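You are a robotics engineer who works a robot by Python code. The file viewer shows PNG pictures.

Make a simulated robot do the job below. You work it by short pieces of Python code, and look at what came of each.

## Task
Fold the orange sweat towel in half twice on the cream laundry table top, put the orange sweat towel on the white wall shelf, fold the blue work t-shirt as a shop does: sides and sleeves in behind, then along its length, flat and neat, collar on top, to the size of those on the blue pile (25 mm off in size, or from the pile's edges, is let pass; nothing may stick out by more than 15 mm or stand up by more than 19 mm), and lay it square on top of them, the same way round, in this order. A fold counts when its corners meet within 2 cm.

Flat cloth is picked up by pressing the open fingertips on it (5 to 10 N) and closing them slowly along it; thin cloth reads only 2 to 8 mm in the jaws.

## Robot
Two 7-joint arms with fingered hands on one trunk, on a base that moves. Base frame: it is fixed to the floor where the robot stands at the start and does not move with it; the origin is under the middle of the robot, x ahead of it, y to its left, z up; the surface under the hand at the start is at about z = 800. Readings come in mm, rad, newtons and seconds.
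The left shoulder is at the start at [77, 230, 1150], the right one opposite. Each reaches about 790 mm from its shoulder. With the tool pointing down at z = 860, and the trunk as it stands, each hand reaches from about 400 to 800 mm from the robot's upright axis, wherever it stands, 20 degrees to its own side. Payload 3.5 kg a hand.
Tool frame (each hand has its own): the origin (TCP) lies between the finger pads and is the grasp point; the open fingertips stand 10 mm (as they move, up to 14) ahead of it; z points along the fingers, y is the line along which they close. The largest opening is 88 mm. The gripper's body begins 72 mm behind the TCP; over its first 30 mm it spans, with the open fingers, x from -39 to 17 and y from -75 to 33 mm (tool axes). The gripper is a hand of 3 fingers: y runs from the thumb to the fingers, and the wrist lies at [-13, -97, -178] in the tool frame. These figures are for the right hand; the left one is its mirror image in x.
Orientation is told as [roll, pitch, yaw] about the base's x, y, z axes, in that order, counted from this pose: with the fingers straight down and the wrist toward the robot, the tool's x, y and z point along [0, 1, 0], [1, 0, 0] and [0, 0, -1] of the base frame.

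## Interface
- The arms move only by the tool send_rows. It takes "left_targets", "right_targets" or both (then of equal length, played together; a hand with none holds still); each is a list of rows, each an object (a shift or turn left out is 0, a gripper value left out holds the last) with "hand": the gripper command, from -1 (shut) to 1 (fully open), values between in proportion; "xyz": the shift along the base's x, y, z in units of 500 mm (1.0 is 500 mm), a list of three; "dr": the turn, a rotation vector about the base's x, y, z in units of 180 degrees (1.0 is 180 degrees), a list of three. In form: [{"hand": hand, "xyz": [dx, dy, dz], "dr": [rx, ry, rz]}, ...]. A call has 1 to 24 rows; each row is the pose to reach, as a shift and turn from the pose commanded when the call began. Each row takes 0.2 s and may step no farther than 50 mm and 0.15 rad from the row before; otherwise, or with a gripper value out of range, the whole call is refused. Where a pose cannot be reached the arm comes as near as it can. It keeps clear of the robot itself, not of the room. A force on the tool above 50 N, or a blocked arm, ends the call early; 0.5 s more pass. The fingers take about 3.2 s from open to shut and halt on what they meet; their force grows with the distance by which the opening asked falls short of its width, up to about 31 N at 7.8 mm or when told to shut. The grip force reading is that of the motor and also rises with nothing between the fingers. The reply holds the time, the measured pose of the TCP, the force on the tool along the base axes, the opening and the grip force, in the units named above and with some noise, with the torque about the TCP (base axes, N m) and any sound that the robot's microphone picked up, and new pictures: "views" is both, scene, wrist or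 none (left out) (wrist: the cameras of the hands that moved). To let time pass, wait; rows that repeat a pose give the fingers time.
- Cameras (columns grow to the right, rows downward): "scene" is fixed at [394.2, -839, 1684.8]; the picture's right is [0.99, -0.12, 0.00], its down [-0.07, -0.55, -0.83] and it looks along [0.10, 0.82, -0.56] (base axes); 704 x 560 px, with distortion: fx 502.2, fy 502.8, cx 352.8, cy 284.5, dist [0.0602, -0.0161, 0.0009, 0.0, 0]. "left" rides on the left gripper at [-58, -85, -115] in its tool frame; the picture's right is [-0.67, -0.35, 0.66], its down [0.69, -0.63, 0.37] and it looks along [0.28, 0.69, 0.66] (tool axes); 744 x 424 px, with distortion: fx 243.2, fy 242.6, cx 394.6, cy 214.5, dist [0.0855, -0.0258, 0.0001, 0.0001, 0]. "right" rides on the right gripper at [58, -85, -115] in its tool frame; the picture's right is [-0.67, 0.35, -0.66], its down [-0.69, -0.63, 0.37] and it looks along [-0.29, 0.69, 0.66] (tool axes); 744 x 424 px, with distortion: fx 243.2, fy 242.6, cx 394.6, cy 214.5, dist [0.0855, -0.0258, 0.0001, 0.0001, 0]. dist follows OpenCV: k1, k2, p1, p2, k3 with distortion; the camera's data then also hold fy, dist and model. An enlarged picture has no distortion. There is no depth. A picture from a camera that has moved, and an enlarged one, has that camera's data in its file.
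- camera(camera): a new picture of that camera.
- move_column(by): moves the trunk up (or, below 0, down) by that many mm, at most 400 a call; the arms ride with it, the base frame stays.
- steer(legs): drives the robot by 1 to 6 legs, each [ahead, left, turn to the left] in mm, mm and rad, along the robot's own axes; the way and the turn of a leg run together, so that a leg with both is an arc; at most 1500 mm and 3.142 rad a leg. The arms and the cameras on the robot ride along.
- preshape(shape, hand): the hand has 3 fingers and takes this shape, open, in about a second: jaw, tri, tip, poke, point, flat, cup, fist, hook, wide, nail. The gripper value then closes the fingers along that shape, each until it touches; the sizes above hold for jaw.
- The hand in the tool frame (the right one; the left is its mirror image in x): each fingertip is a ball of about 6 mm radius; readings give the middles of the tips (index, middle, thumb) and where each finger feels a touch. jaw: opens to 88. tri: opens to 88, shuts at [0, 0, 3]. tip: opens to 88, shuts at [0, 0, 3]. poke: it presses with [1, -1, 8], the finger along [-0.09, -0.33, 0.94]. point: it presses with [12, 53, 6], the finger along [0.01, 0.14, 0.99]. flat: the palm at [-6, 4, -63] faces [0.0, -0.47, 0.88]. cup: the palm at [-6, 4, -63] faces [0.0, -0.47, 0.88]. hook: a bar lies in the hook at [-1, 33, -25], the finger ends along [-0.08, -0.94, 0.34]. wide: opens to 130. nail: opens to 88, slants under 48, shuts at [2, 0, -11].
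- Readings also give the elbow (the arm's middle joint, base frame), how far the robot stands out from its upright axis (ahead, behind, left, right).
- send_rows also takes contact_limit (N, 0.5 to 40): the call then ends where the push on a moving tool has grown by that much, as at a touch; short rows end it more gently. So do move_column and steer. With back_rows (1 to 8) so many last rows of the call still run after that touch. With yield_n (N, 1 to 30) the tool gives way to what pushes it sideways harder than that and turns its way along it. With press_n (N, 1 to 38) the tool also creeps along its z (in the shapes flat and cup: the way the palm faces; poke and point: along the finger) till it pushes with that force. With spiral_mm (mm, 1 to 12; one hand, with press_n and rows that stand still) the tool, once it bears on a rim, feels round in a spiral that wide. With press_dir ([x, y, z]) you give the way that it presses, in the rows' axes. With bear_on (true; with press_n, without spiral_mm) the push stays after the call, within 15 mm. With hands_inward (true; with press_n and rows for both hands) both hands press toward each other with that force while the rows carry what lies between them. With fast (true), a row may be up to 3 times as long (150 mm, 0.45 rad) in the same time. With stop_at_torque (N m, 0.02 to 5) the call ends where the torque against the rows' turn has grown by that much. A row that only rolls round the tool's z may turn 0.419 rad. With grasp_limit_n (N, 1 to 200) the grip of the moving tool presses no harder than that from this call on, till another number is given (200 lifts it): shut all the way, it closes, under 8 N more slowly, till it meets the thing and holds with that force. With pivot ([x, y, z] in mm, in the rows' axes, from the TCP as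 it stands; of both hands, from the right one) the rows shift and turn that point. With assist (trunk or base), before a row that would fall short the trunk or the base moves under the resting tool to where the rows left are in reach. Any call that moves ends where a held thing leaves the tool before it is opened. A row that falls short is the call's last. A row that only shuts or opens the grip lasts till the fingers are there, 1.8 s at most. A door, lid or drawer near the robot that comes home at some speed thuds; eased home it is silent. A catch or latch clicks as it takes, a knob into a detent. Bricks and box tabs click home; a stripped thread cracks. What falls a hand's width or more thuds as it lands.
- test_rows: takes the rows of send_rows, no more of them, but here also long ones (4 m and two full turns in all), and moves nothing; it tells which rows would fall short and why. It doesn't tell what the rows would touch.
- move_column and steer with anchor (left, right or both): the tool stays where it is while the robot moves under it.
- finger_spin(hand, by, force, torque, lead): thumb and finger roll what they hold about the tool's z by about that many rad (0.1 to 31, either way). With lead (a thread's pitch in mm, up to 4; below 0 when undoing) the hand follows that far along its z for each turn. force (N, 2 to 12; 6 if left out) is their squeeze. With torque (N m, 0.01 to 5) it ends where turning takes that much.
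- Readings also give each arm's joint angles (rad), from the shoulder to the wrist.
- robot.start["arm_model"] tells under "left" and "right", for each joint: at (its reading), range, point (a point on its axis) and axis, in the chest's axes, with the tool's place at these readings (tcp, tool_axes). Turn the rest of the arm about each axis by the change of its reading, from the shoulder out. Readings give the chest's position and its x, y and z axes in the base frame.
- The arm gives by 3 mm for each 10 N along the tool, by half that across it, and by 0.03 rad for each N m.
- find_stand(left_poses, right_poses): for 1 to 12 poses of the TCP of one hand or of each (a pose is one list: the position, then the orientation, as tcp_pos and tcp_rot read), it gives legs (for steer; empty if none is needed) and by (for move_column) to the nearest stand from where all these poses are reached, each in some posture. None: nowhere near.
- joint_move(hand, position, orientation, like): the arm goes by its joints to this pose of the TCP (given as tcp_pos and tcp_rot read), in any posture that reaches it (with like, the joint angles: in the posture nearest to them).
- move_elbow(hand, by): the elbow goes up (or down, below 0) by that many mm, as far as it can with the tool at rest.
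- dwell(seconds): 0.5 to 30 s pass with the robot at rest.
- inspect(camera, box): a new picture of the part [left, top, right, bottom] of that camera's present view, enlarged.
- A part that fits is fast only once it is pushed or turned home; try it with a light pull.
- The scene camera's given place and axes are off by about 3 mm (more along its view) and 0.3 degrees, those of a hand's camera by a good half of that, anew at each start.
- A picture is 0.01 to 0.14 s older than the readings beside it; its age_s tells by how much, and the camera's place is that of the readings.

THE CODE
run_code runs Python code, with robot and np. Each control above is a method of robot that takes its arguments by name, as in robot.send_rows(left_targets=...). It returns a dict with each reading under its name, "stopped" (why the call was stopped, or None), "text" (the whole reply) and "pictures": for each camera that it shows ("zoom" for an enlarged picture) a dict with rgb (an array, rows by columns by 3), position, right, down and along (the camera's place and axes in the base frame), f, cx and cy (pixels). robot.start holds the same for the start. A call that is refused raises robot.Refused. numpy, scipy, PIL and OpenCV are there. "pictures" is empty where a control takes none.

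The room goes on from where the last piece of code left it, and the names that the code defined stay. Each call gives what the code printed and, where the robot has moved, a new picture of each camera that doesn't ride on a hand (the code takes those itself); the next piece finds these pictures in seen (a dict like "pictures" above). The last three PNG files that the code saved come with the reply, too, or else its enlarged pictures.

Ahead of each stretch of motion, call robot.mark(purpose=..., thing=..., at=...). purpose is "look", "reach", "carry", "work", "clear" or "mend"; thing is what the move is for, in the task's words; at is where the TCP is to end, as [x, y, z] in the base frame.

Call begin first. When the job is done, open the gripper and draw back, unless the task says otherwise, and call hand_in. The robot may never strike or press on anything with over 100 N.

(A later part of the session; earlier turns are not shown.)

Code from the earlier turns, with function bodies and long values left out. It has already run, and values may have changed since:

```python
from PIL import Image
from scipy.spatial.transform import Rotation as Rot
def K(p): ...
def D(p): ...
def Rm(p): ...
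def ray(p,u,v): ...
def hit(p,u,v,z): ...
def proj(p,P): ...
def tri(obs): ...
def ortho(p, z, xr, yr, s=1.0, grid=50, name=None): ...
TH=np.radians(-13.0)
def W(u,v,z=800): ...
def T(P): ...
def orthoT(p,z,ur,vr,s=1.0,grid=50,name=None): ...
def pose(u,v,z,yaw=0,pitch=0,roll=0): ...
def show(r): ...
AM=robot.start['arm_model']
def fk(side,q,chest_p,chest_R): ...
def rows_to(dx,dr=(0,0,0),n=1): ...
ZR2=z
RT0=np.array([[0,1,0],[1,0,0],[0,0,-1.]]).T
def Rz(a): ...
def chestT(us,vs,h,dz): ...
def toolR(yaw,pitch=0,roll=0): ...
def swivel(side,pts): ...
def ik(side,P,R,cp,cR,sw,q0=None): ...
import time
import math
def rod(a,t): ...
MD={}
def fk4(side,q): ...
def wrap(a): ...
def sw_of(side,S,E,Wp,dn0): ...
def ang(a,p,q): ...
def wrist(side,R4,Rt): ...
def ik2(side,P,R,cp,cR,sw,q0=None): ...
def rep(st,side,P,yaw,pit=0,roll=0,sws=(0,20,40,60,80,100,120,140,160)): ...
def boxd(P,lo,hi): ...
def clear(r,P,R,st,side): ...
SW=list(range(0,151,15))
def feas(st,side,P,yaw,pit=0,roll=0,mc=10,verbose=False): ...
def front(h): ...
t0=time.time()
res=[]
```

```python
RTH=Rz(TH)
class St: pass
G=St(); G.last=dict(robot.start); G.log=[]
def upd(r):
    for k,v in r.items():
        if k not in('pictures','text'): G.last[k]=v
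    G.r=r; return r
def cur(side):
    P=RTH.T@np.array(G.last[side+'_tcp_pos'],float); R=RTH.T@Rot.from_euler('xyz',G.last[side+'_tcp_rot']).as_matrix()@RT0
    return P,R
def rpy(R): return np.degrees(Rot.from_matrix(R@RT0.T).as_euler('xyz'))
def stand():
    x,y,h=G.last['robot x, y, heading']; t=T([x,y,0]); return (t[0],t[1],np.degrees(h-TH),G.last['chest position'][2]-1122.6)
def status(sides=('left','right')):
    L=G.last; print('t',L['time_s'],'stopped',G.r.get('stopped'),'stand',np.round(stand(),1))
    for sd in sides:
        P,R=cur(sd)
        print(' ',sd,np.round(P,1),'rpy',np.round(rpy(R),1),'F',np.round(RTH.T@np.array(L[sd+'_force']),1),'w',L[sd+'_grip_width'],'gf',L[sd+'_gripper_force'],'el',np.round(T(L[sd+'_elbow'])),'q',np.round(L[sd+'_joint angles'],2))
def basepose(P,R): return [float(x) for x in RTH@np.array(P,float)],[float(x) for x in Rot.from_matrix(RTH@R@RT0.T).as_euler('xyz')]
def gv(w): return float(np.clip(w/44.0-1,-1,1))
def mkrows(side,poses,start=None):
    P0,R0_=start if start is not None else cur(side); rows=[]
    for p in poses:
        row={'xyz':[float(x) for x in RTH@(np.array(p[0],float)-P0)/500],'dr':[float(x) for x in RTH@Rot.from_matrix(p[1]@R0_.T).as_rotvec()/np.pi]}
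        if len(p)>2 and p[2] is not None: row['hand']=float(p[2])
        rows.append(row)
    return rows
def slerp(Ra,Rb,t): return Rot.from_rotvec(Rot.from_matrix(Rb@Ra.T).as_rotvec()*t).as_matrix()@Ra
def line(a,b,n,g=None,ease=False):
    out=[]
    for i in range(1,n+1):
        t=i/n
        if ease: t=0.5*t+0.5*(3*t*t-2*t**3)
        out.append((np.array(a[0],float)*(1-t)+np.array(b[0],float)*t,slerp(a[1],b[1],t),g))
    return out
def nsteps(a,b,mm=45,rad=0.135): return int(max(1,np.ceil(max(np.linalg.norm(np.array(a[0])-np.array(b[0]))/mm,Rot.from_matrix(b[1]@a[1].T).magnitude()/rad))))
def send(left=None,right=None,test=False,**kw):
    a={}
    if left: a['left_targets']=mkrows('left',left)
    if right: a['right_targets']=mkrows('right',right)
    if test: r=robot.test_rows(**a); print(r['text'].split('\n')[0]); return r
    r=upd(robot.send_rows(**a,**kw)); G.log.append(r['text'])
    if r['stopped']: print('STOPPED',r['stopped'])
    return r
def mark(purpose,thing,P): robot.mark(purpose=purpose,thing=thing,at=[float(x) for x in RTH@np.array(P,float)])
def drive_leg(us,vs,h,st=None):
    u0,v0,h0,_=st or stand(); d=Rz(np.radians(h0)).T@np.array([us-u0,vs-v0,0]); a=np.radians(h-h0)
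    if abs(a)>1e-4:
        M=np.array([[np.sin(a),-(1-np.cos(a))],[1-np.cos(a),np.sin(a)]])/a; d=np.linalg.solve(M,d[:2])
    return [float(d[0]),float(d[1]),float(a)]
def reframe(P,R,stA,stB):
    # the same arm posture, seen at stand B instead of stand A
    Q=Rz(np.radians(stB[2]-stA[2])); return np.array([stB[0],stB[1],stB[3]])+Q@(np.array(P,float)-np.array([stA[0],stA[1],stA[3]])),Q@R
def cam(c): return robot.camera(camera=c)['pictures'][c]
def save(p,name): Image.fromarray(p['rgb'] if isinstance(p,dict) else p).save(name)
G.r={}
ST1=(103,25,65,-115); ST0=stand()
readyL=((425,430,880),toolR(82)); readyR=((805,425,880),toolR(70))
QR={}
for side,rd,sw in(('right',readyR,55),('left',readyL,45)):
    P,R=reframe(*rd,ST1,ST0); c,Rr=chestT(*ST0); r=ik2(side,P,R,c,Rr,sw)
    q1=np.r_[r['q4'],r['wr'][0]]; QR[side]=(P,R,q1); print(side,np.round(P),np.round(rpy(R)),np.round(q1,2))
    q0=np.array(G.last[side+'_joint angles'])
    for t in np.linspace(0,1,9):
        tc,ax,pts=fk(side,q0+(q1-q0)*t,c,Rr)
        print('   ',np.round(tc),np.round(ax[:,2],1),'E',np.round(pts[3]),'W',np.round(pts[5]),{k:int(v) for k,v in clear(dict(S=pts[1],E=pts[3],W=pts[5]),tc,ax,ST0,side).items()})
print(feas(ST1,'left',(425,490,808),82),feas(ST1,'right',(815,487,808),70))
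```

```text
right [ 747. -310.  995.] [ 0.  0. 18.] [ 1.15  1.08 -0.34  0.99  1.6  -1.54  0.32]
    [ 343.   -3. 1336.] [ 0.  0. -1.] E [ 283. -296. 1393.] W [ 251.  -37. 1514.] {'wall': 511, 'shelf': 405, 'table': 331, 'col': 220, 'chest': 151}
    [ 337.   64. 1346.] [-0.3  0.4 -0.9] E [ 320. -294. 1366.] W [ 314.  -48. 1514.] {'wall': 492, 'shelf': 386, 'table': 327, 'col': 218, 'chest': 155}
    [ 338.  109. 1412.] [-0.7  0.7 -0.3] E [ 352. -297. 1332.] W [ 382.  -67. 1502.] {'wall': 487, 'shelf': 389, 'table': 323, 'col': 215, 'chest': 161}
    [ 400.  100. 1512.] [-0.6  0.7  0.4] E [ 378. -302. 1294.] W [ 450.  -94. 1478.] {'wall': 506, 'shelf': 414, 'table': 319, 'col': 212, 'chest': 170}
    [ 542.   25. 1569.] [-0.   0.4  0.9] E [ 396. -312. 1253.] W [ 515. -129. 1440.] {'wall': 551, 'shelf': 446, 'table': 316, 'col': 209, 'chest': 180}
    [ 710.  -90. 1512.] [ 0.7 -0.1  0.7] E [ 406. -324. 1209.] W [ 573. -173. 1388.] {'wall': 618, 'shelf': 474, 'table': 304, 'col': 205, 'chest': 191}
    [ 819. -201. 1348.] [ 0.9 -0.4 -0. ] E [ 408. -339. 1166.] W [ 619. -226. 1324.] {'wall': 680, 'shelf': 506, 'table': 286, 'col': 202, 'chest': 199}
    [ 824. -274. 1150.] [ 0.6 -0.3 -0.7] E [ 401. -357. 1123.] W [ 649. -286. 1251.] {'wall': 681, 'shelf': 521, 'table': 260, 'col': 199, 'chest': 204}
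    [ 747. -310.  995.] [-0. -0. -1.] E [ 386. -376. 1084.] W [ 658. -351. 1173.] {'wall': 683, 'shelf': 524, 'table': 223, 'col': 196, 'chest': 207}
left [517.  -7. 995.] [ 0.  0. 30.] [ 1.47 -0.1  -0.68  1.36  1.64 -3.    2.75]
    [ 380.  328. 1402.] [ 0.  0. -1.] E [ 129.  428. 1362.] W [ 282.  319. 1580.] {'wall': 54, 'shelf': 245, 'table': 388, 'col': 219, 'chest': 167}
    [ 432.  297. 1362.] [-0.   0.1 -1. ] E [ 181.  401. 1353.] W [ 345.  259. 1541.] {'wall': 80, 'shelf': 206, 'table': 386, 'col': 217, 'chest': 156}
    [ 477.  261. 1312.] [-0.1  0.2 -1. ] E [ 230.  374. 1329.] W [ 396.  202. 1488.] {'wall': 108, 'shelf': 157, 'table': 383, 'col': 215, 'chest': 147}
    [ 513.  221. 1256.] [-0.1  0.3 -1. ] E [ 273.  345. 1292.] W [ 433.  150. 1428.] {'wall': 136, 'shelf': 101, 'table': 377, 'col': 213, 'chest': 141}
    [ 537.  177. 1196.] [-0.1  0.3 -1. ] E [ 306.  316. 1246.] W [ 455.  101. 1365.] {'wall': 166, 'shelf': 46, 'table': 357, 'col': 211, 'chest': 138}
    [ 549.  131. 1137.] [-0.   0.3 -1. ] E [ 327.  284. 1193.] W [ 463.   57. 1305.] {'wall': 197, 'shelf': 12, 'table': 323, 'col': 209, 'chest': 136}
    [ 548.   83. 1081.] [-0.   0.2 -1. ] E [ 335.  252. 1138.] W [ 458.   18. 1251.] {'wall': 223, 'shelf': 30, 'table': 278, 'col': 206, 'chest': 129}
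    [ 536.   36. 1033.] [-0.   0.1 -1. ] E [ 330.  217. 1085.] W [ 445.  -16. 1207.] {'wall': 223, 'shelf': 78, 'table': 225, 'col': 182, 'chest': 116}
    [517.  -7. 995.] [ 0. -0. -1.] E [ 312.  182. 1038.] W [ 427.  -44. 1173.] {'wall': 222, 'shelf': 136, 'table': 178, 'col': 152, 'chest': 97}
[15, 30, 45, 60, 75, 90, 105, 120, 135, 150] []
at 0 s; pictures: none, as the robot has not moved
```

```python
def RX(a): return Rot.from_euler('x',a,degrees=True).as_matrix()
def RY(a): return Rot.from_euler('y',a,degrees=True).as_matrix()
def feasR(st,side,P,R,mc=10,verbose=False):
    e=rpy(R); return feas(st,side,P,e[2],e[1],e[0],mc,verbose)
for ST1 in [(125,45,65,-130),(125,55,65,-130),(125,55,68,-100),(125,60,65,-80)]:
    print(ST1)
    ST1b=(ST1[0],ST1[1]-120,ST1[2],ST1[3])
    for yl in (70,80):
        print(' L',yl,feas(ST1,'left',(425,440,860),yl),feas(ST1,'left',(425,492,808),yl),feasR(ST1,'left',(425,440,870),RX(15)@toolR(yl)),feasR(ST1b,'left',(425,290,825),RX(35)@toolR(yl)))
    for yr in (65,75):
        print(' R',yr,feas(ST1,'right',(820,440,860),yr),feas(ST1,'right',(820,487,808),yr),feasR(ST1,'right',(820,440,870),RX(15)@toolR(yr)),feasR(ST1b,'right',(820,290,825),RX(35)@toolR(yr)))
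feas((125,55,68,-100),'left',(425,440,860),75,verbose=True)
feas((125,55,68,-100),'right',(820,487,808),70,verbose=True)
```

```text
(125, 45, 65, -130)
 L 70 [60, 75, 105, 120, 135, 150] [15, 30, 45, 60, 120, 135, 150] [75, 90, 105, 120, 135, 150] [30, 45, 150]
 L 80 [75, 90, 105, 120, 135, 150] [15, 30, 45, 60, 75, 105, 120, 135, 150] [90, 105, 120, 135, 150] [30]
 R 65 [0, 15, 30, 45, 60, 75, 90, 105, 120, 135] [0, 15, 30, 45, 60, 75, 90, 105, 120, 135] [30, 45, 60, 75, 90, 105, 120] [75, 90, 105, 120, 135]
 R 75 [0, 15, 30, 45, 60, 75, 90, 105, 120] [0, 15, 30, 45, 60, 75, 90, 105, 120] [30, 45, 60, 75, 90, 105, 120] [75, 90, 120, 135]
(125, 55, 65, -130)
 L 70 [60, 120, 135, 150] [15, 30, 45, 60, 120, 135, 150] [75, 90, 105, 120, 135, 150] [30]
 L 80 [75, 90, 105, 120, 135, 150] [15, 30, 45, 60, 120, 135, 150] [105, 120, 135, 150] [30]
 R 65 [0, 15, 30, 45, 60, 75, 90, 105, 120, 135] [0, 15, 30, 45, 60, 75, 90, 105, 120, 135] [45, 60, 75, 90, 105, 120] [75, 90, 105, 120, 135]
 R 75 [0, 15, 30, 45, 60, 75, 90, 105, 120] [0, 15, 30, 45, 60, 75, 90, 105, 120] [30, 45, 60, 75, 90, 105, 120] [75, 90, 120, 135]
(125, 55, 68, -100)
 L 70 [30, 45, 60, 75, 90, 105, 120, 135, 150] [15, 30, 45, 60, 75, 120, 135, 150] [30, 45, 60, 75, 90, 105, 120, 135, 150] [30, 45]
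 L 80 [60, 75, 90, 105, 120, 135, 150] [15, 30, 45, 60, 75, 90, 105, 120, 135, 150] [75, 90, 105, 120, 135, 150] [30]
 R 65 [0, 15, 30, 45, 60, 75, 90, 105, 120, 135] [0, 15, 30, 45, 60, 75, 90, 105, 120, 135] [30, 45, 60, 75, 90, 105, 120] [60, 75, 90, 120, 135]
 R 75 [0, 15, 30, 45, 60, 75, 90, 105, 120, 135] [0, 15, 30, 45, 60, 75, 90, 105, 120] [15, 30, 45, 60, 75, 90, 105, 120] [60, 75, 90, 120, 135]
(125, 60, 65, -80)
 L 70 [15, 30, 45, 60, 120, 135, 150] [15, 30, 45, 60, 135, 150] [30, 75, 90, 105, 120, 135, 150] [30, 45]
 L 80 [60, 75, 105, 120, 135, 150] [15, 30, 45, 60, 120, 135, 150] [105, 120, 135, 150] [30]
 R 65 [0, 15, 30, 45, 60, 75, 90, 105, 120, 135] [0, 15, 30, 45, 60, 75, 90, 105, 120, 135] [0, 15, 30, 45, 60, 75, 90, 105, 120] [60, 75, 90, 120, 135]
 R 75 [0, 15, 30, 45, 60, 75, 90, 105, 120, 135] [0, 15, 30, 45, 60, 75, 90, 105, 120] [0, 15, 30, 45, 60, 75, 90, 105, 120] [60, 75, 90, 120, 135]
   0 -- [176 290 853] [ 1.  -0.5 -0.4  1.5] [ 0.4 -2.5  1.7] {'wall': 94, 'shelf': 62, 'table': 84, 'col': 42, 'chest': 23}
   15 -- [164 334 859] [ 1.1 -0.4 -0.5  1.5] [ 0.8 -2.7  2. ] {'wall': 94, 'shelf': 62, 'table': 92, 'col': 69, 'chest': 48}
   30 -- [151 376 877] [ 1.2 -0.2 -0.6  1.5] [ 1.2 -2.8  2.3] {'wall': 94, 'shelf': 62, 'table': 106, 'col': 99, 'chest': 71}
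   45 -- [140 412 905] [ 1.4 -0.1 -0.8  1.5] [ 1.4 -2.8  2.5] {'wall': 69, 'shelf': 62, 'table': 126, 'col': 129, 'chest': 92}
   60 OK [132 440 943] [ 1.5  0.  -0.9  1.5] [ 1.6 -2.6  2.5] {'wall': 41, 'shelf': 62, 'table': 128, 'col': 159, 'chest': 109}
   75 OK [126 458 988] [ 1.6  0.1 -1.1  1.5] [ 1.6 -2.4  2.5] {'wall': 24, 'shelf': 62, 'table': 128, 'col': 184, 'chest': 120}
   90 OK [ 124  464 1036] [ 1.8  0.2 -1.3  1.5] [ 1.7 -2.1  2.5] {'wall': 18, 'shelf': 62, 'table': 128, 'col': 205, 'chest': 124}
   105 OK [ 126  458 1085] [ 2.   0.2 -1.5  1.5] [ 1.7 -1.9  2.5] {'wall': 24, 'shelf': 58, 'table': 128, 'col': 210, 'chest': 119}
   120 OK [ 131  440 1130] [ 2.1  0.2 -1.6  1.5] [ 1.8 -1.7  2.4] {'wall': 42, 'shelf': 50, 'table': 128, 'col': 213, 'chest': 108}
   135 OK [ 140  411 1169] [ 2.3  0.2 -1.8  1.5] [ 1.9 -1.4  2.4] {'wall': 70, 'shelf': 44, 'table': 128, 'col': 215, 'chest': 93}
   150 OK [ 151  374 1199] [ 2.5  0.1 -2.   1.5] [ 2.  -1.2  2.3] {'wall': 94, 'shelf': 38, 'table': 128, 'col': 217, 'chest': 77}
   0 OK [588 218 897] [1.1 0.6 0.6 0.9] [ 0.8 -1.7  0. ] {'wall': 49, 'shelf': 76, 'table': 36, 'col': 176, 'chest': 171}
   15 OK [606 197 900] [1.  0.7 0.3 0.9] [ 1.  -1.6  0.1] {'wall': 49, 'shelf': 76, 'table': 40, 'col': 184, 'chest': 179}
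   30 OK [623 177 911] [1.  0.8 0.1 0.9] [ 1.2 -1.5  0.2] {'wall': 49, 'shelf': 76, 'table': 50, 'col': 190, 'chest': 188}
   45 OK [637 161 928] [ 1.   0.9 -0.1  0.9] [ 1.4 -1.4  0.2] {'wall': 49, 'shelf': 76, 'table': 67, 'col': 194, 'chest': 196}
   60 OK [649 149 950] [ 1.   1.  -0.4  0.9] [ 1.5 -1.3  0.2] {'wall': 49, 'shelf': 76, 'table': 76, 'col': 195, 'chest': 204}
   75 OK [658 142 976] [ 1.1  1.1 -0.7  0.9] [ 1.7 -1.2  0.2] {'wall': 49, 'shelf': 76, 'table': 76, 'col': 196, 'chest': 209}
   90 OK [ 662  140 1004] [ 1.2  1.2 -1.   0.9] [ 1.8 -1.   0.2] {'wall': 49, 'shelf': 76, 'table': 76, 'col': 197, 'chest': 212}
   105 OK [ 661  144 1034] [ 1.4  1.3 -1.4  1. ] [ 2.  -0.9  0.1] {'wall': 49, 'shelf': 76, 'table': 76, 'col': 200, 'chest': 211}
   120 OK [ 655  154 1062] [ 1.6  1.3 -1.8  1. ] [ 2.3 -0.7  0. ] {'wall': 49, 'shelf': 76, 'table': 76, 'col': 203, 'chest': 208}
   135 OK [ 646  170 1085] [ 1.8  1.2 -2.2  0.9] [ 2.6 -0.6 -0.2] {'wall': 49, 'shelf': 69, 'table': 76, 'col': 206, 'chest': 202}
   150 -- [ 632  189 1103] [ 1.9  1.1 -2.5  0.9] [ 3.  -0.5 -0.4] {'wall': 49, 'shelf': 56, 'table': 76, 'col': 208, 'chest': 195}
at 0 s; pictures: none, as the robot has not moved
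```

```python
from scipy.interpolate import CubicSpline
def spline(way,n,g=None,ease=True):
    Ps=np.array([w[0] for w in way],float); d=np.r_[0,np.cumsum(np.maximum(np.linalg.norm(np.diff(Ps,axis=0),axis=1),[330*Rot.from_matrix(way[i+1][1]@way[i][1].T).magnitude() for i in range(len(way)-1)])+1e-6)]; d/=d[-1]
    from scipy.interpolate import PchipInterpolator
    cs=PchipInterpolator(d,Ps); out=[]
    for i in range(1,n+1):
        t=i/n
        if ease: t=0.7*t+0.3*(3*t*t-2*t**3)
        j=min(np.searchsorted(d,t,side='right')-1,len(way)-2)
        out.append((cs(t),slerp(way[j][1],way[j+1][1],(t-d[j])/(d[j+1]-d[j])),g))
    return out
ST1=(122,42,68,-115)
print(feas(ST1,'left',(425,492,808),68),feas(ST1,'right',(812,487,808),66))
readyL=((425,430,852),toolR(62)); readyR=((805,420,852),toolR(66))
print(feas(ST1,'left',readyL[0],62),feas(ST1,'right',readyR[0],66))
c,Rr=chestT(*ST0)
for side,rd,sw in(('right',readyR,65),('left',readyL,60)):
    P,R=reframe(*rd,ST1,ST0); r=ik2(side,P,R,c,Rr,sw)
    q1=np.r_[r['q4'],r['wr'][0]]; QR[side]=(P,R,q1); print(side,np.round(P),np.round(rpy(R)),np.round(q1,2))
wayL=[cur('left'),((440,130,1300),toolR(5)),((495,20,1120),toolR(0)),QR['left'][:2]]
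pl=spline(wayL,16)
for p in pl[::2]: print(np.round(p[0]),feasR(ST0,'left',p[0],p[1]))
send(left=pl,test=True);
```

```text
[15, 30, 45, 60, 75, 90, 105, 120, 135, 150] [0, 15, 30, 45, 60, 75, 90, 105, 120, 135]
[15, 30, 45, 60, 75, 90, 105, 120, 135, 150] [30, 45, 60, 75, 90, 105, 120, 135]
right [ 701. -345.  967.] [ 0.  0. 11.] [ 0.86  1.24 -0.28  1.29  1.6  -1.46  0.53]
left [492. -28. 967.] [0. 0. 7.] [ 1.47  0.08 -0.91  1.58  1.42 -2.36  2.16]
[ 387.  301. 1394.] [90, 105]
[ 405.  236. 1369.] [90, 105, 120]
[ 425.  170. 1331.] [90, 105, 120, 135]
[ 448.  112. 1282.] [90, 105, 120, 135]
[ 477.   64. 1212.] [75, 90, 105, 120, 135, 150]
[ 494.   26. 1134.] [60, 90, 105, 120, 135, 150]
[ 495.   -2. 1062.] [60, 75, 90, 105, 120, 135, 150]
[493. -22. 996.] [15, 30, 45, 60, 75, 90, 105, 120, 135, 150]
left hand would fall short: row 10, 11, 12, 13, 14, 15, 16 (row 10: the arm would meet the other arm; short by 24.0 mm and 0.017 rad; another posture of the arm reaches the last pose; with assist the robot looks for a place from which the rows are in reach)
at 0 s; pictures: scene
```

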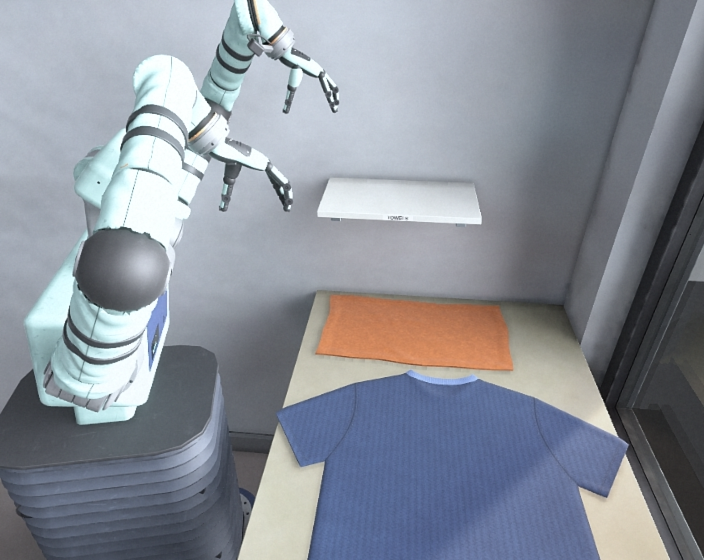

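```python
P,R,q1=QR['right']; pos,ori=basepose(P,R)
mark('reach','orange sweat towel',P)
r=upd(robot.joint_move(hand='right',position=pos,orientation=ori,like=[float(x) for x in q1]))
print(r['text']); status()
send(left=pl,test=True)
R1=cam('right'); save(R1,'r1.png')
```

```text
time_s: 4.9
left_tcp_pos: [444.3, 234.9, 1402.1]
left_tcp_rot: [0.0, 0.0, 0.0]
left_force: [0.3, 0.0, 1.3]
left_torque: [-0.06, 0.12, 0.13]
left_grip_width: 87.6
left_gripper_force: 0.1
left_shape: jaw
left_fingertips: [[-5.3, 49.1, 2.1], [8.5, 49.6, 3.1], [0.4, -50.1, 0.7]]
left_joint angles: [2.583, 1.218, -1.307, 1.265, 2.697, -2.447, 1.597]
left_elbow: [218.0, 389.0, 1364.0]
right_tcp_pos: [605.6, -494.0, 966.9]
right_tcp_rot: [0.003, 0.002, -0.038]
right_force: [-0.5, -2.7, -0.7]
right_torque: [0.32, 0.02, 0.04]
right_grip_width: 87.9
right_gripper_force: 0.0
right_shape: jaw
right_fingertips: [[4.7, 49.2, 2.3], [-9.0, 48.6, 3.2], [0.4, -50.2, 0.7]]
right_joint angles: [0.866, 1.244, -0.286, 1.288, 1.611, -1.457, 0.534]
right_elbow: [228.0, -496.0, 1072.0]
trunk travel left (down, up): [-201.0, 254.0]
robot x, y, heading: [-0.5, -2.0, -0.001]
stands out: [670.0, 260.0, 460.0, 570.0]
chest position: [24.9, -0.9, 1122.3]
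chest axes: [[0.9849, 0.0001, -0.1732], [0.0, 1.0, 0.0008], [0.1732, -0.0008, 0.9849]]
t 4.9 stopped None stand [-0.  -2.1 12.9 -0.3]
  left [ 380.1  328.8 1402.1] rpy [ 0.  0. 13.] F [0.3 0.1 1.3] w 87.6 gf 0.1 el [ 125.  428. 1364.] q [ 2.58  1.22 -1.31  1.26  2.7  -2.45  1.6 ]
  right [ 701.2 -345.1  966.9] rpy [ 0.2  0.1 10.8] F [ 0.1 -2.7 -0.7] w 87.9 gf 0.0 el [ 334. -432. 1072.] q [ 0.87  1.24 -0.29  1.29  1.61 -1.46  0.53]
every row is in reach
at 5 s; pictures: scene, r1.png
```

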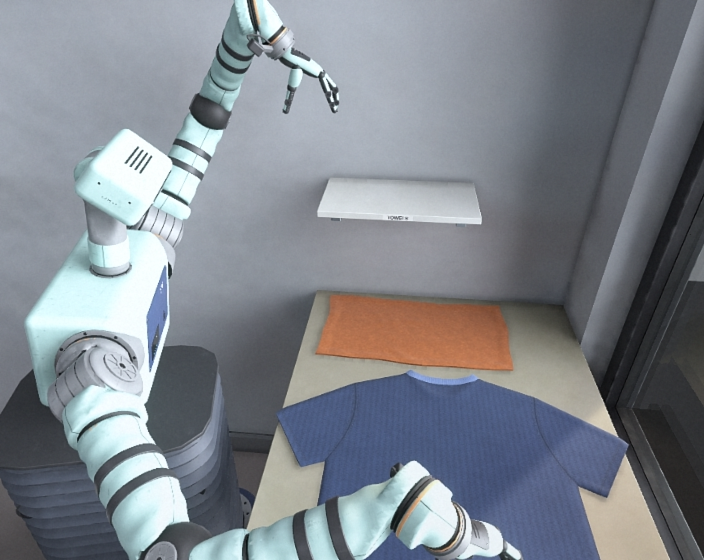

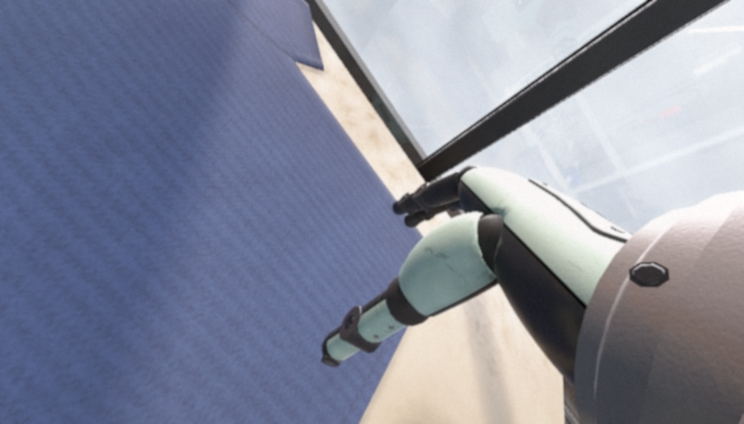

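```python
wayL=[cur('left'),((440,130,1300),toolR(5)),((495,20,1120),toolR(0)),QR['left'][:2]]
pl=spline(wayL,16,gv(42)); pr=[(*cur('right'),gv(42))]*16
mark('reach','orange sweat towel',QR['left'][0])
send(left=pl,right=pr); status(); print(G.last['left_fingertips'],G.last['right_fingertips'])
L1=cam('left'); save(L1,'l1.png')
```

```text
t 9.2 stopped None stand [-0.  -2.1 12.9 -0.3]
  left [490.1 -27.7 968.7] rpy [ 0.1 -0.1  7. ] F [1.6 0.3 0.8] w 41.4 gf 0.1 el [ 324.  247. 1210.] q [ 2.01  0.31 -1.51  1.61  1.66 -1.65  2.21]
  right [ 701.3 -345.3  966.8] rpy [ 0.1  0.1 10.9] F [-0.4 -2.6 -0.1] w 41.7 gf 0.2 el [ 334. -432. 1072.] q [ 0.87  1.25 -0.29  1.3   1.61 -1.46  0.54]
[[-4.7, 27.6, 4.5], [9.5, 27.3, 3.6], [0.2, -29.0, 1.1]] [[4.6, 27.1, 3.4], [-8.6, 27.3, 2.8], [0.1, -27.8, 2.4]]
at 9 s; pictures: scene, l1.png
```

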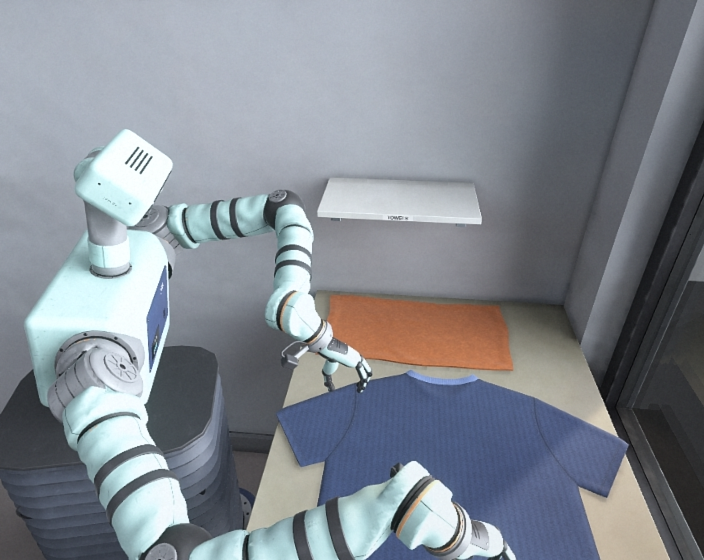

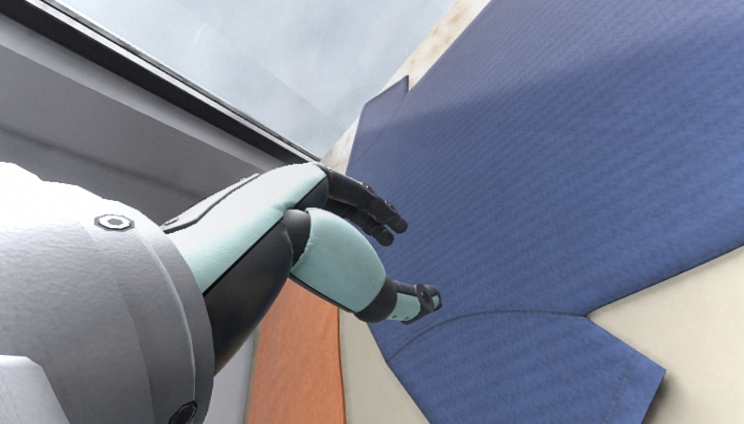

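```python
def zoom(c,box): return robot.inspect(camera=c,box=[int(b) for b in box])['pictures']['zoom']
ZT0=zoom('scene',[300,270,530,390])
orthoT(ZT0,803,(330,930),(200,560),1.8,name='o1.png')
mark('reach','orange sweat towel',readyL[0])
r=upd(robot.move_column(by=-115)); status()
leg=drive_leg(*ST1[:3]); print(leg)
# check the swept path of the column against the table edge
st=stand()
for t in np.linspace(0,1,6):
    a=leg[2]*t; M=np.array([[np.sin(a),-(1-np.cos(a))],[1-np.cos(a),np.sin(a)]])/leg[2]
    d=Rz(np.radians(st[2]))[:2,:2]@M@np.array(leg[:2]); h=st[2]+np.degrees(a)
    s2=(st[0]+d[0],st[1]+d[1],h,st[3])
    print(np.round(s2),round(s2[0]+front(h)),np.round(reframe(*cur('left'),st,s2)[0]),np.round(reframe(T(G.last['left_elbow']),np.eye(3),st,s2)[0]),np.round(reframe(*cur('right'),st,s2)[0]))
```

```text
t 11.2 stopped None stand [  -0.    -2.1   12.9 -130.9]
  left [489.4 -26.8 855.2] rpy [ 0.1 -0.2  7. ] F [1.6 1.1 1.8] w 41.4 gf 0.1 el [ 361.  249. 1120.] q [ 2.36  0.37 -1.58  1.78  1.78 -1.65  2.38]
  right [ 700.3 -345.4  854.4] rpy [-0.   0.1 10.9] F [ 0.4 -1.9 -0.4] w 41.7 gf 0.0 el [ 334. -463.  988.] q [ 0.78  1.58 -0.22  1.54  1.79 -1.31  0.62]
[126.23737931404197, -47.49824619331346, 0.9609310885968813]
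[  -0.   -2.   13. -131.] 204 [489. -27. 855.] [ 361.  249. 1120.] [ 700. -345.  854.]
[  27.   -3.   24. -131.] 240 [512.  66. 855.] [ 334.  312. 1120.] [ 780. -206.  854.]
[  53.    1.   35. -131.] 271 [516. 162. 855.] [ 294.  369. 1120.] [831. -55. 854.]
[  79.   10.   46. -131.] 295 [503. 256. 855.] [ 245.  417. 1120.] [853. 104. 854.]
[ 102.   24.   57. -131.] 311 [471. 346. 855.] [ 187.  455. 1120.] [844. 264. 854.]
[ 122.   42.   68. -131.] 320 [423. 429. 855.] [ 123.  482. 1120.] [805. 419. 854.]
at 11 s; pictures: scene, o1.png
```

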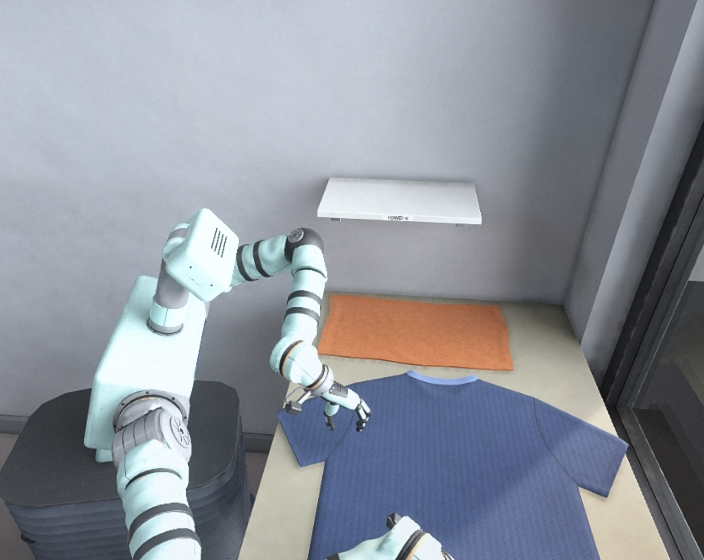

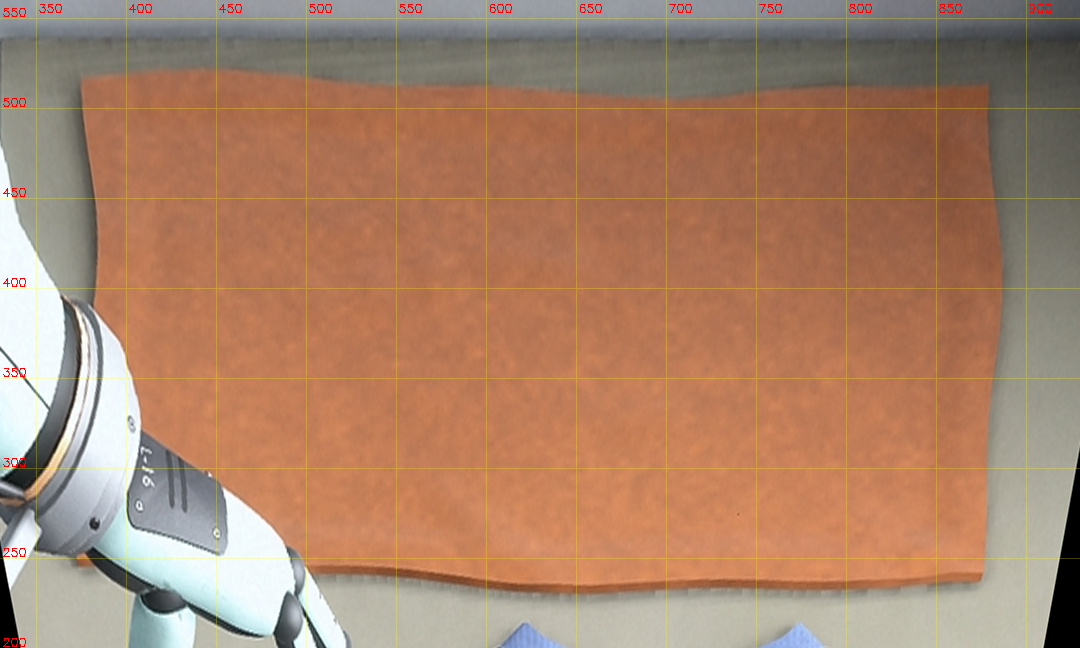

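```python
print(G.r['text'])
def chest_now():
    return RTH.T@np.array(G.last['chest position']), RTH.T@np.array(G.last['chest axes']).T
def chest_rel():
    st=stand(); c,Rr=chest_now(); Q=Rz(np.radians(st[2])).T; return Q@(c-np.array([st[0],st[1],0])),Q@Rr
print(chest_rel(), np.degrees(np.arcsin(-chest_rel()[1][2,0])))
for sd in('left','right'):
    t,ax,pts=fk(sd,G.last[sd+'_joint angles'],*chest_now()); print(sd,np.round(t),np.round(cur(sd)[0]),np.round(pts[1]),swivel(sd,pts))
Zc=zoom('scene',[0,330,290,560]); save(Zc,'z0.png')
```

```text
time_s: 11.2
left_tcp_pos: [470.8, -136.2, 855.2]
left_tcp_rot: [0.002, -0.003, -0.105]
left_force: [1.8, 0.7, 1.8]
left_torque: [0.03, 0.23, -0.06]
left_grip_width: 41.4
left_gripper_force: 0.1
left_shape: jaw
left_fingertips: [[-4.7, 27.6, 4.5], [9.5, 27.3, 3.6], [0.2, -29.0, 1.1]]
left_joint angles: [2.36, 0.374, -1.578, 1.777, 1.784, -1.651, 2.375]
left_elbow: [408.0, 161.0, 1120.0]
right_tcp_pos: [604.6, -494.1, 854.4]
right_tcp_rot: [0.0, 0.002, -0.037]
right_force: [0.0, -2.0, -0.4]
right_torque: [0.21, 0.12, -0.02]
right_grip_width: 41.7
right_gripper_force: 0.0
right_shape: jaw
right_fingertips: [[4.6, 27.1, 3.4], [-8.6, 27.3, 2.8], [0.1, -27.8, 2.4]]
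right_joint angles: [0.775, 1.581, -0.218, 1.539, 1.791, -1.309, 0.618]
right_elbow: [221.0, -526.0, 988.0]
trunk travel left (down, up): [-86.0, 369.0]
robot x, y, heading: [-0.5, -2.0, -0.001]
stands out: [660.0, 260.0, 300.0, 590.0]
chest position: [79.4, -2.0, 991.7]
chest axes: [[0.9358, 0.0007, -0.3524], [0.0, 1.0, 0.002], [0.3524, -0.0019, 0.9358]]
(array([ 79.89996005,   0.07989999, 991.7       ]), array([[ 0.93579883, -0.001     ,  0.35240172],
       [ 0.0016358 ,  0.9999995 , -0.0015476 ],
       [-0.3524    ,  0.002     ,  0.9358    ]])) 20.634180282013062
left [487. -27. 858.] [489. -27. 855.] [  84.  253. 1006.] 118.50100752339452
right [ 698. -347.  857.] [ 700. -345.  854.] [ 180. -206.  979.] 83.27559002105893
at 11 s; pictures: z0.png
```

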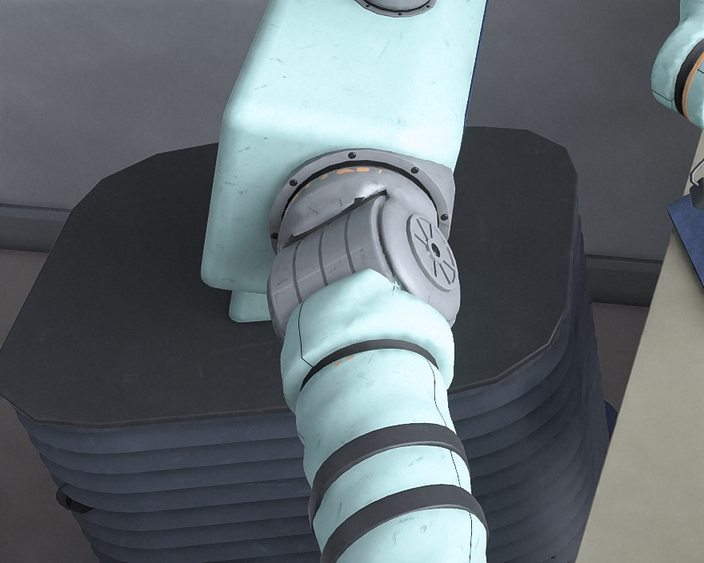

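```python
PITCH={0:9.95,-115:20.63}
def pitch_of(dz):
    ks=sorted(PITCH); 
    if dz<ks[0]: return PITCH[ks[0]]+(ks[0]-dz)*0.093
    if dz>ks[-1]: return max(0,PITCH[ks[-1]]-(dz-ks[-1])*0.093)
    return float(np.interp(dz,ks,[PITCH[k] for k in ks]))
def chestT(us,vs,h,dz):
    R=Rz(np.radians(h)); Rp=RY(pitch_of(dz))
    return np.array([us,vs,dz])+R@(np.array([-25.5,0,818.5])+Rp@np.array([0,0,306.])), R@Rp
def stand():
    x,y,h=G.last['robot x, y, heading']; t=T([x,y,0]); return (t[0],t[1],np.degrees(h-TH),-201-G.last['trunk travel left (down, up)'][0])
def clear(r,P,R,st,side):
    t=np.linspace(0,1,7)[:,None]
    hand=P+R@np.array([0,-15,-85.])
    pts=np.vstack([r['S']+(r['E']-r['S'])*t,r['E']+(r['W']-r['E'])*t,r['W']+(hand-r['W'])*t[:5]])
    rad=np.r_[np.linspace(62,54,7),np.linspace(54,48,7),np.full(5,45)]
    wall=(538-pts[:,1]-rad).min()
    shelf=(boxd(pts,(378,328,1148),(760,545,1172))-rad).min()
    br=min((boxd(pts,(u0,500,1030),(u0+60,545,1150))-rad).min() for u0 in(378,695))
    table=(boxd(pts,(328,-920,770),(1064,543,802))-rad).min()
    Q=(pts-np.array([st[0],st[1],st[3]]))@Rz(np.radians(st[2]))
    col=(boxd(Q,(-183,-157,0),(183,157,868))-rad).min()
    c,Rr=chestT(*st); Q=(pts-c)@Rr
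    chest=(boxd(Q[4:],(-70,-145,-230),(70,145,90))-rad[4:]).min()
    return dict(wall=wall,shelf=min(shelf,br),table=table,col=col,chest=chest)
for sd in('left','right'):
    t,ax,pts=fk(sd,G.last[sd+'_joint angles'],*chestT(*stand())); print(sd,np.round(t-cur(sd)[0]))
for ST1 in [(115,-15,68,-115),(115,0,68,-115),(115,15,68,-115),(110,0,62,-115),(115,0,74,-115)]:
    print(ST1)
    ST1b=(ST1[0],ST1[1]-130,ST1[2],ST1[3])
    for yl in (70,80):
        print(' L',yl,feas(ST1,'left',(420,492,808),yl,mc=20),feasR(ST1,'left',(420,440,870),RX(12)@toolR(yl),mc=20),feasR(ST1b,'left',(420,290,825),RX(30)@toolR(yl)))
    for yr in (68,):
        print(' R',yr,feas(ST1,'right',(825,485,808),yr),feasR(ST1,'right',(825,440,870),RX(12)@toolR(yr)),feasR(ST1b,'right',(825,290,825),RX(30)@toolR(yr)))
feasR((115,-130,68,-115),'left',(420,290,825),RX(30)@toolR(72),verbose=True)
```

```text
left [ 0. -1.  2.]
right [-0. -2.  2.]
(115, -15, 68, -115)
 L 70 [15, 30, 45, 60, 120, 135, 150] [15, 75, 90, 105, 120, 135, 150] [15, 30, 45, 90, 105, 120, 135, 150]
 L 80 [15, 30, 45, 60, 75, 90, 105, 120, 135, 150] [90, 105, 120, 135, 150] [30]
 R 68 [0, 15, 30, 45, 60, 75, 90, 105, 120, 135] [30, 45, 60, 75, 90, 105, 120] [60, 75, 90, 105, 120]
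(115, 0, 68, -115)
 L 70 [15, 30, 45, 60, 120, 135, 150] [15, 75, 105, 120, 135, 150] [15, 30, 120, 135, 150]
 L 80 [15, 30, 45, 60, 120, 135, 150] [90, 105, 120, 135, 150] [30]
 R 68 [0, 15, 30, 45, 60, 75, 90, 105, 120, 135] [30, 45, 60, 75, 90, 105, 120] [75, 90, 105, 120]
(115, 15, 68, -115)
 L 70 [15, 30, 45, 135, 150] [120, 135, 150] [30, 135, 150]
 L 80 [15, 30, 45, 135, 150] [105, 120, 135, 150] []
 R 68 [30, 45, 60, 75, 90, 105, 120, 135] [45, 60, 75, 90, 105, 120] [75, 90, 105, 120]
(110, 0, 62, -115)
 L 70 [0, 15, 30, 45, 135, 150] [120, 135, 150] [15, 30]
 L 80 [0, 135, 150] [120, 135, 150] [15]
 R 68 [0, 15, 30, 45, 60, 75, 90, 105, 120, 135] [30, 45, 60, 75, 90, 105, 120] [60, 75, 90, 105, 120, 135]
(115, 0, 74, -115)
 L 70 [15, 30, 45, 60, 75, 90, 105, 120, 135, 150] [30, 45, 60, 75, 90, 105, 120, 135, 150] [30, 45, 60, 75, 90, 105, 120, 135, 150]
 L 80 [15, 30, 45, 60, 75, 90, 105, 120, 135, 150] [75, 90, 105, 120, 135, 150] [30, 150]
 R 68 [30, 45, 60, 75, 90, 105, 120, 135] [45, 60, 75, 90, 105] [75, 90, 105, 135, 150]
   0 -- [152 103 759] [ 0.9 -0.5 -0.7  1.7] [-0.4 -2.   1.3] {'wall': 294, 'shelf': 229, 'table': 26, 'col': -6, 'chest': 36}
   15 OK [148 155 766] [ 1.  -0.3 -0.8  1.7] [-0.  -2.3  1.6] {'wall': 294, 'shelf': 229, 'table': 30, 'col': 30, 'chest': 65}
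   30 OK [146 205 786] [ 1.2 -0.2 -0.9  1.7] [ 0.4 -2.6  1.9] {'wall': 279, 'shelf': 229, 'table': 37, 'col': 68, 'chest': 89}
   45 -- [146 247 818] [ 1.4 -0.1 -1.   1.7] [ 0.9 -2.9  2.4] {'wall': 236, 'shelf': 229, 'table': 47, 'col': 103, 'chest': 106}
   60 -- [148 280 861] [ 1.5 -0.  -1.1  1.7] None {'wall': 203, 'shelf': 229, 'table': 58, 'col': 134, 'chest': 117}
   75 -- [153 302 910] [ 1.7  0.1 -1.3  1.7] None {'wall': 182, 'shelf': 224, 'table': 58, 'col': 161, 'chest': 118}
   90 -- [160 309 963] [ 1.9  0.1 -1.4  1.7] [ 1.8 -2.9  3.1] {'wall': 174, 'shelf': 201, 'table': 58, 'col': 181, 'chest': 111}
   105 -- [ 168  303 1017] [ 2.1  0.1 -1.6  1.7] [ 1.7 -2.6  3. ] {'wall': 181, 'shelf': 175, 'table': 58, 'col': 188, 'chest': 97}
   120 -- [ 177  283 1066] [ 2.3  0.1 -1.7  1.7] [ 1.7 -2.3  2.9] {'wall': 201, 'shelf': 155, 'table': 58, 'col': 188, 'chest': 82}
   135 OK [ 187  250 1109] [ 2.5  0.1 -1.9  1.7] [ 1.7 -2.   2.9] {'wall': 233, 'shelf': 146, 'table': 58, 'col': 188, 'chest': 66}
   150 OK [ 196  208 1141] [ 2.6  0.  -2.   1.7] [ 1.8 -1.8  2.9] {'wall': 275, 'shelf': 153, 'table': 58, 'col': 188, 'chest': 50}
at 11 s; pictures: none, as the robot has not moved
```

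```python
ST1=(116,-8,73,-115)
def sweep(leg,n=6):
    st=stand()
    for t in np.linspace(0,1,n):
        a=leg[2]*t
        M=np.array([[np.sin(a),-(1-np.cos(a))],[1-np.cos(a),np.sin(a)]])/leg[2] if abs(leg[2])>1e-4 else np.eye(2)*t
        d=Rz(np.radians(st[2]))[:2,:2]@M@np.array(leg[:2]); h=st[2]+np.degrees(a)
        s2=(st[0]+d[0],st[1]+d[1],h,st[3])
        print(np.round(s2),'front',round(s2[0]+front(h)),*[np.round(reframe(P,np.eye(3),st,s2)[0]) for P in(cur('left')[0],T(G.last['left_elbow']),cur('right')[0],T(G.last['right_elbow']))])
leg=drive_leg(*ST1[:3]); print(leg); sweep(leg)
mark('reach','orange sweat towel',reframe(*cur('left'),stand(),ST1)[0])
r=upd(robot.steer(legs=[leg])); status()
L2=cam('left'); R2=cam('right'); save(L2,'l.png'); save(R2,'r.png')
```

```text
[84.67951223558272, -87.38611536122275, 1.0481975511965977]
[  -0.   -2.   13. -115.] front 204 [489. -27. 855.] [ 361.  249. 1120.] [ 700. -345.  854.] [ 334. -463.  988.]
[  22.  -13.   25. -115.] front 235 [505.  65. 855.] [ 323.  307. 1120.] [ 778. -203.  854.] [ 444. -394.  988.]
[  45.  -19.   37. -115.] front 262 [502. 157. 855.] [ 273.  357. 1120.] [825. -48. 854.] [ 537. -304.  988.]
[  69.  -21.   49. -115.] front 284 [480. 247. 855.] [ 214.  395. 1120.] [838. 114. 854.] [ 610. -197.  988.]
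[  93.  -17.   61. -115.] front 299 [439. 331. 855.] [ 148.  420. 1120.] [817. 274. 854.] [659. -77. 988.]
[ 116.   -8.   73. -115.] front 307 [382. 404. 855.] [  79.  430. 1120.] [763. 427. 854.] [682.  51. 988.]
t 14.3 stopped None stand [ 114.9   -6.8   73.6 -115. ]
  left [381.1 407.8 854.3] rpy [ 0.1 -0.1 67.6] F [-1.1 -1.3  1.8] w 41.4 gf 0.0 el [  78.  431. 1120.] q [ 2.36  0.37 -1.58  1.77  1.78 -1.65  2.37]
  right [761.7 435.6 852.7] rpy [ 0.1  0.2 71.5] F [ 1.1 -1.1  1.3] w 41.7 gf 0.0 el [684.  59. 987.] q [ 0.78  1.57 -0.22  1.54  1.79 -1.31  0.62]
at 14 s; pictures: scene, l.png, r.png
```

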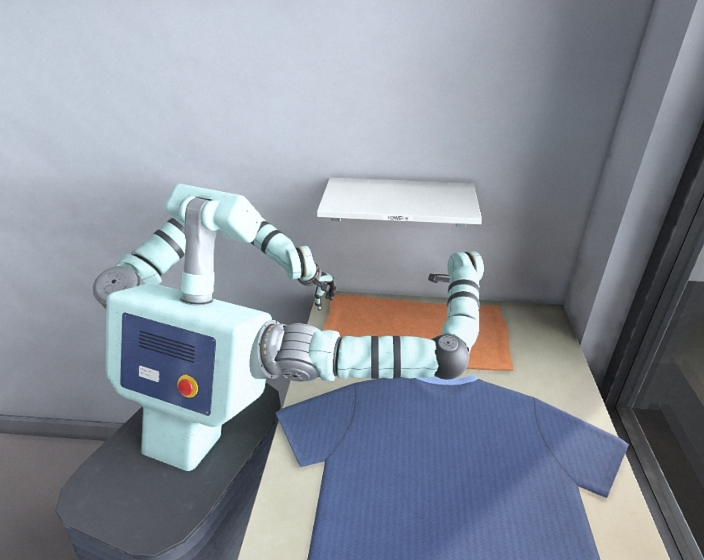

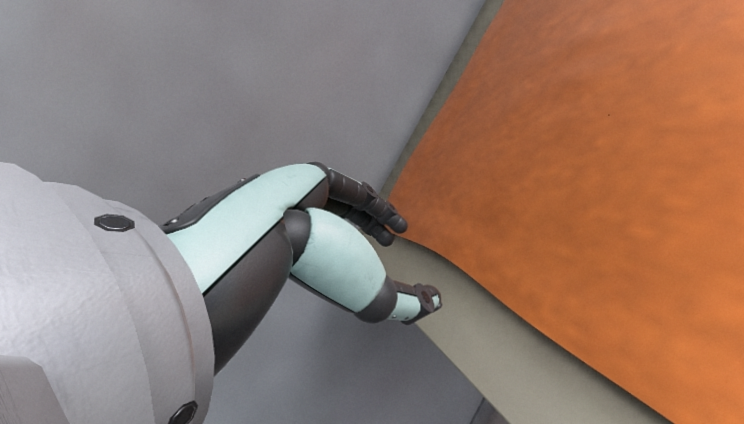

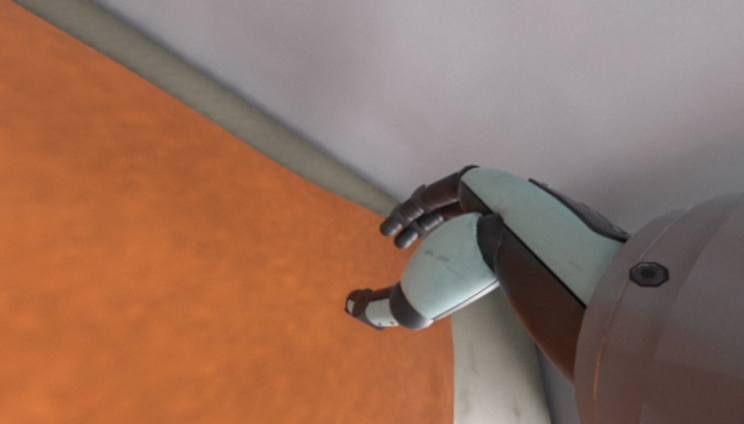

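```python
orthoT(L2,803,(300,600),(330,580),2.5,name='o1.png')
orthoT(R2,803,(620,940),(330,580),2.5,name='o2.png')
Zs=zoom('scene',[280,230,370,330]); save(Zs,'z0.png')
print(L2['position'],R2['position'])
```

```text
[461.  208.9 969.1] [747.4 211.7 968.4]
at 14 s; pictures: o1.png, o2.png, z0.png
```

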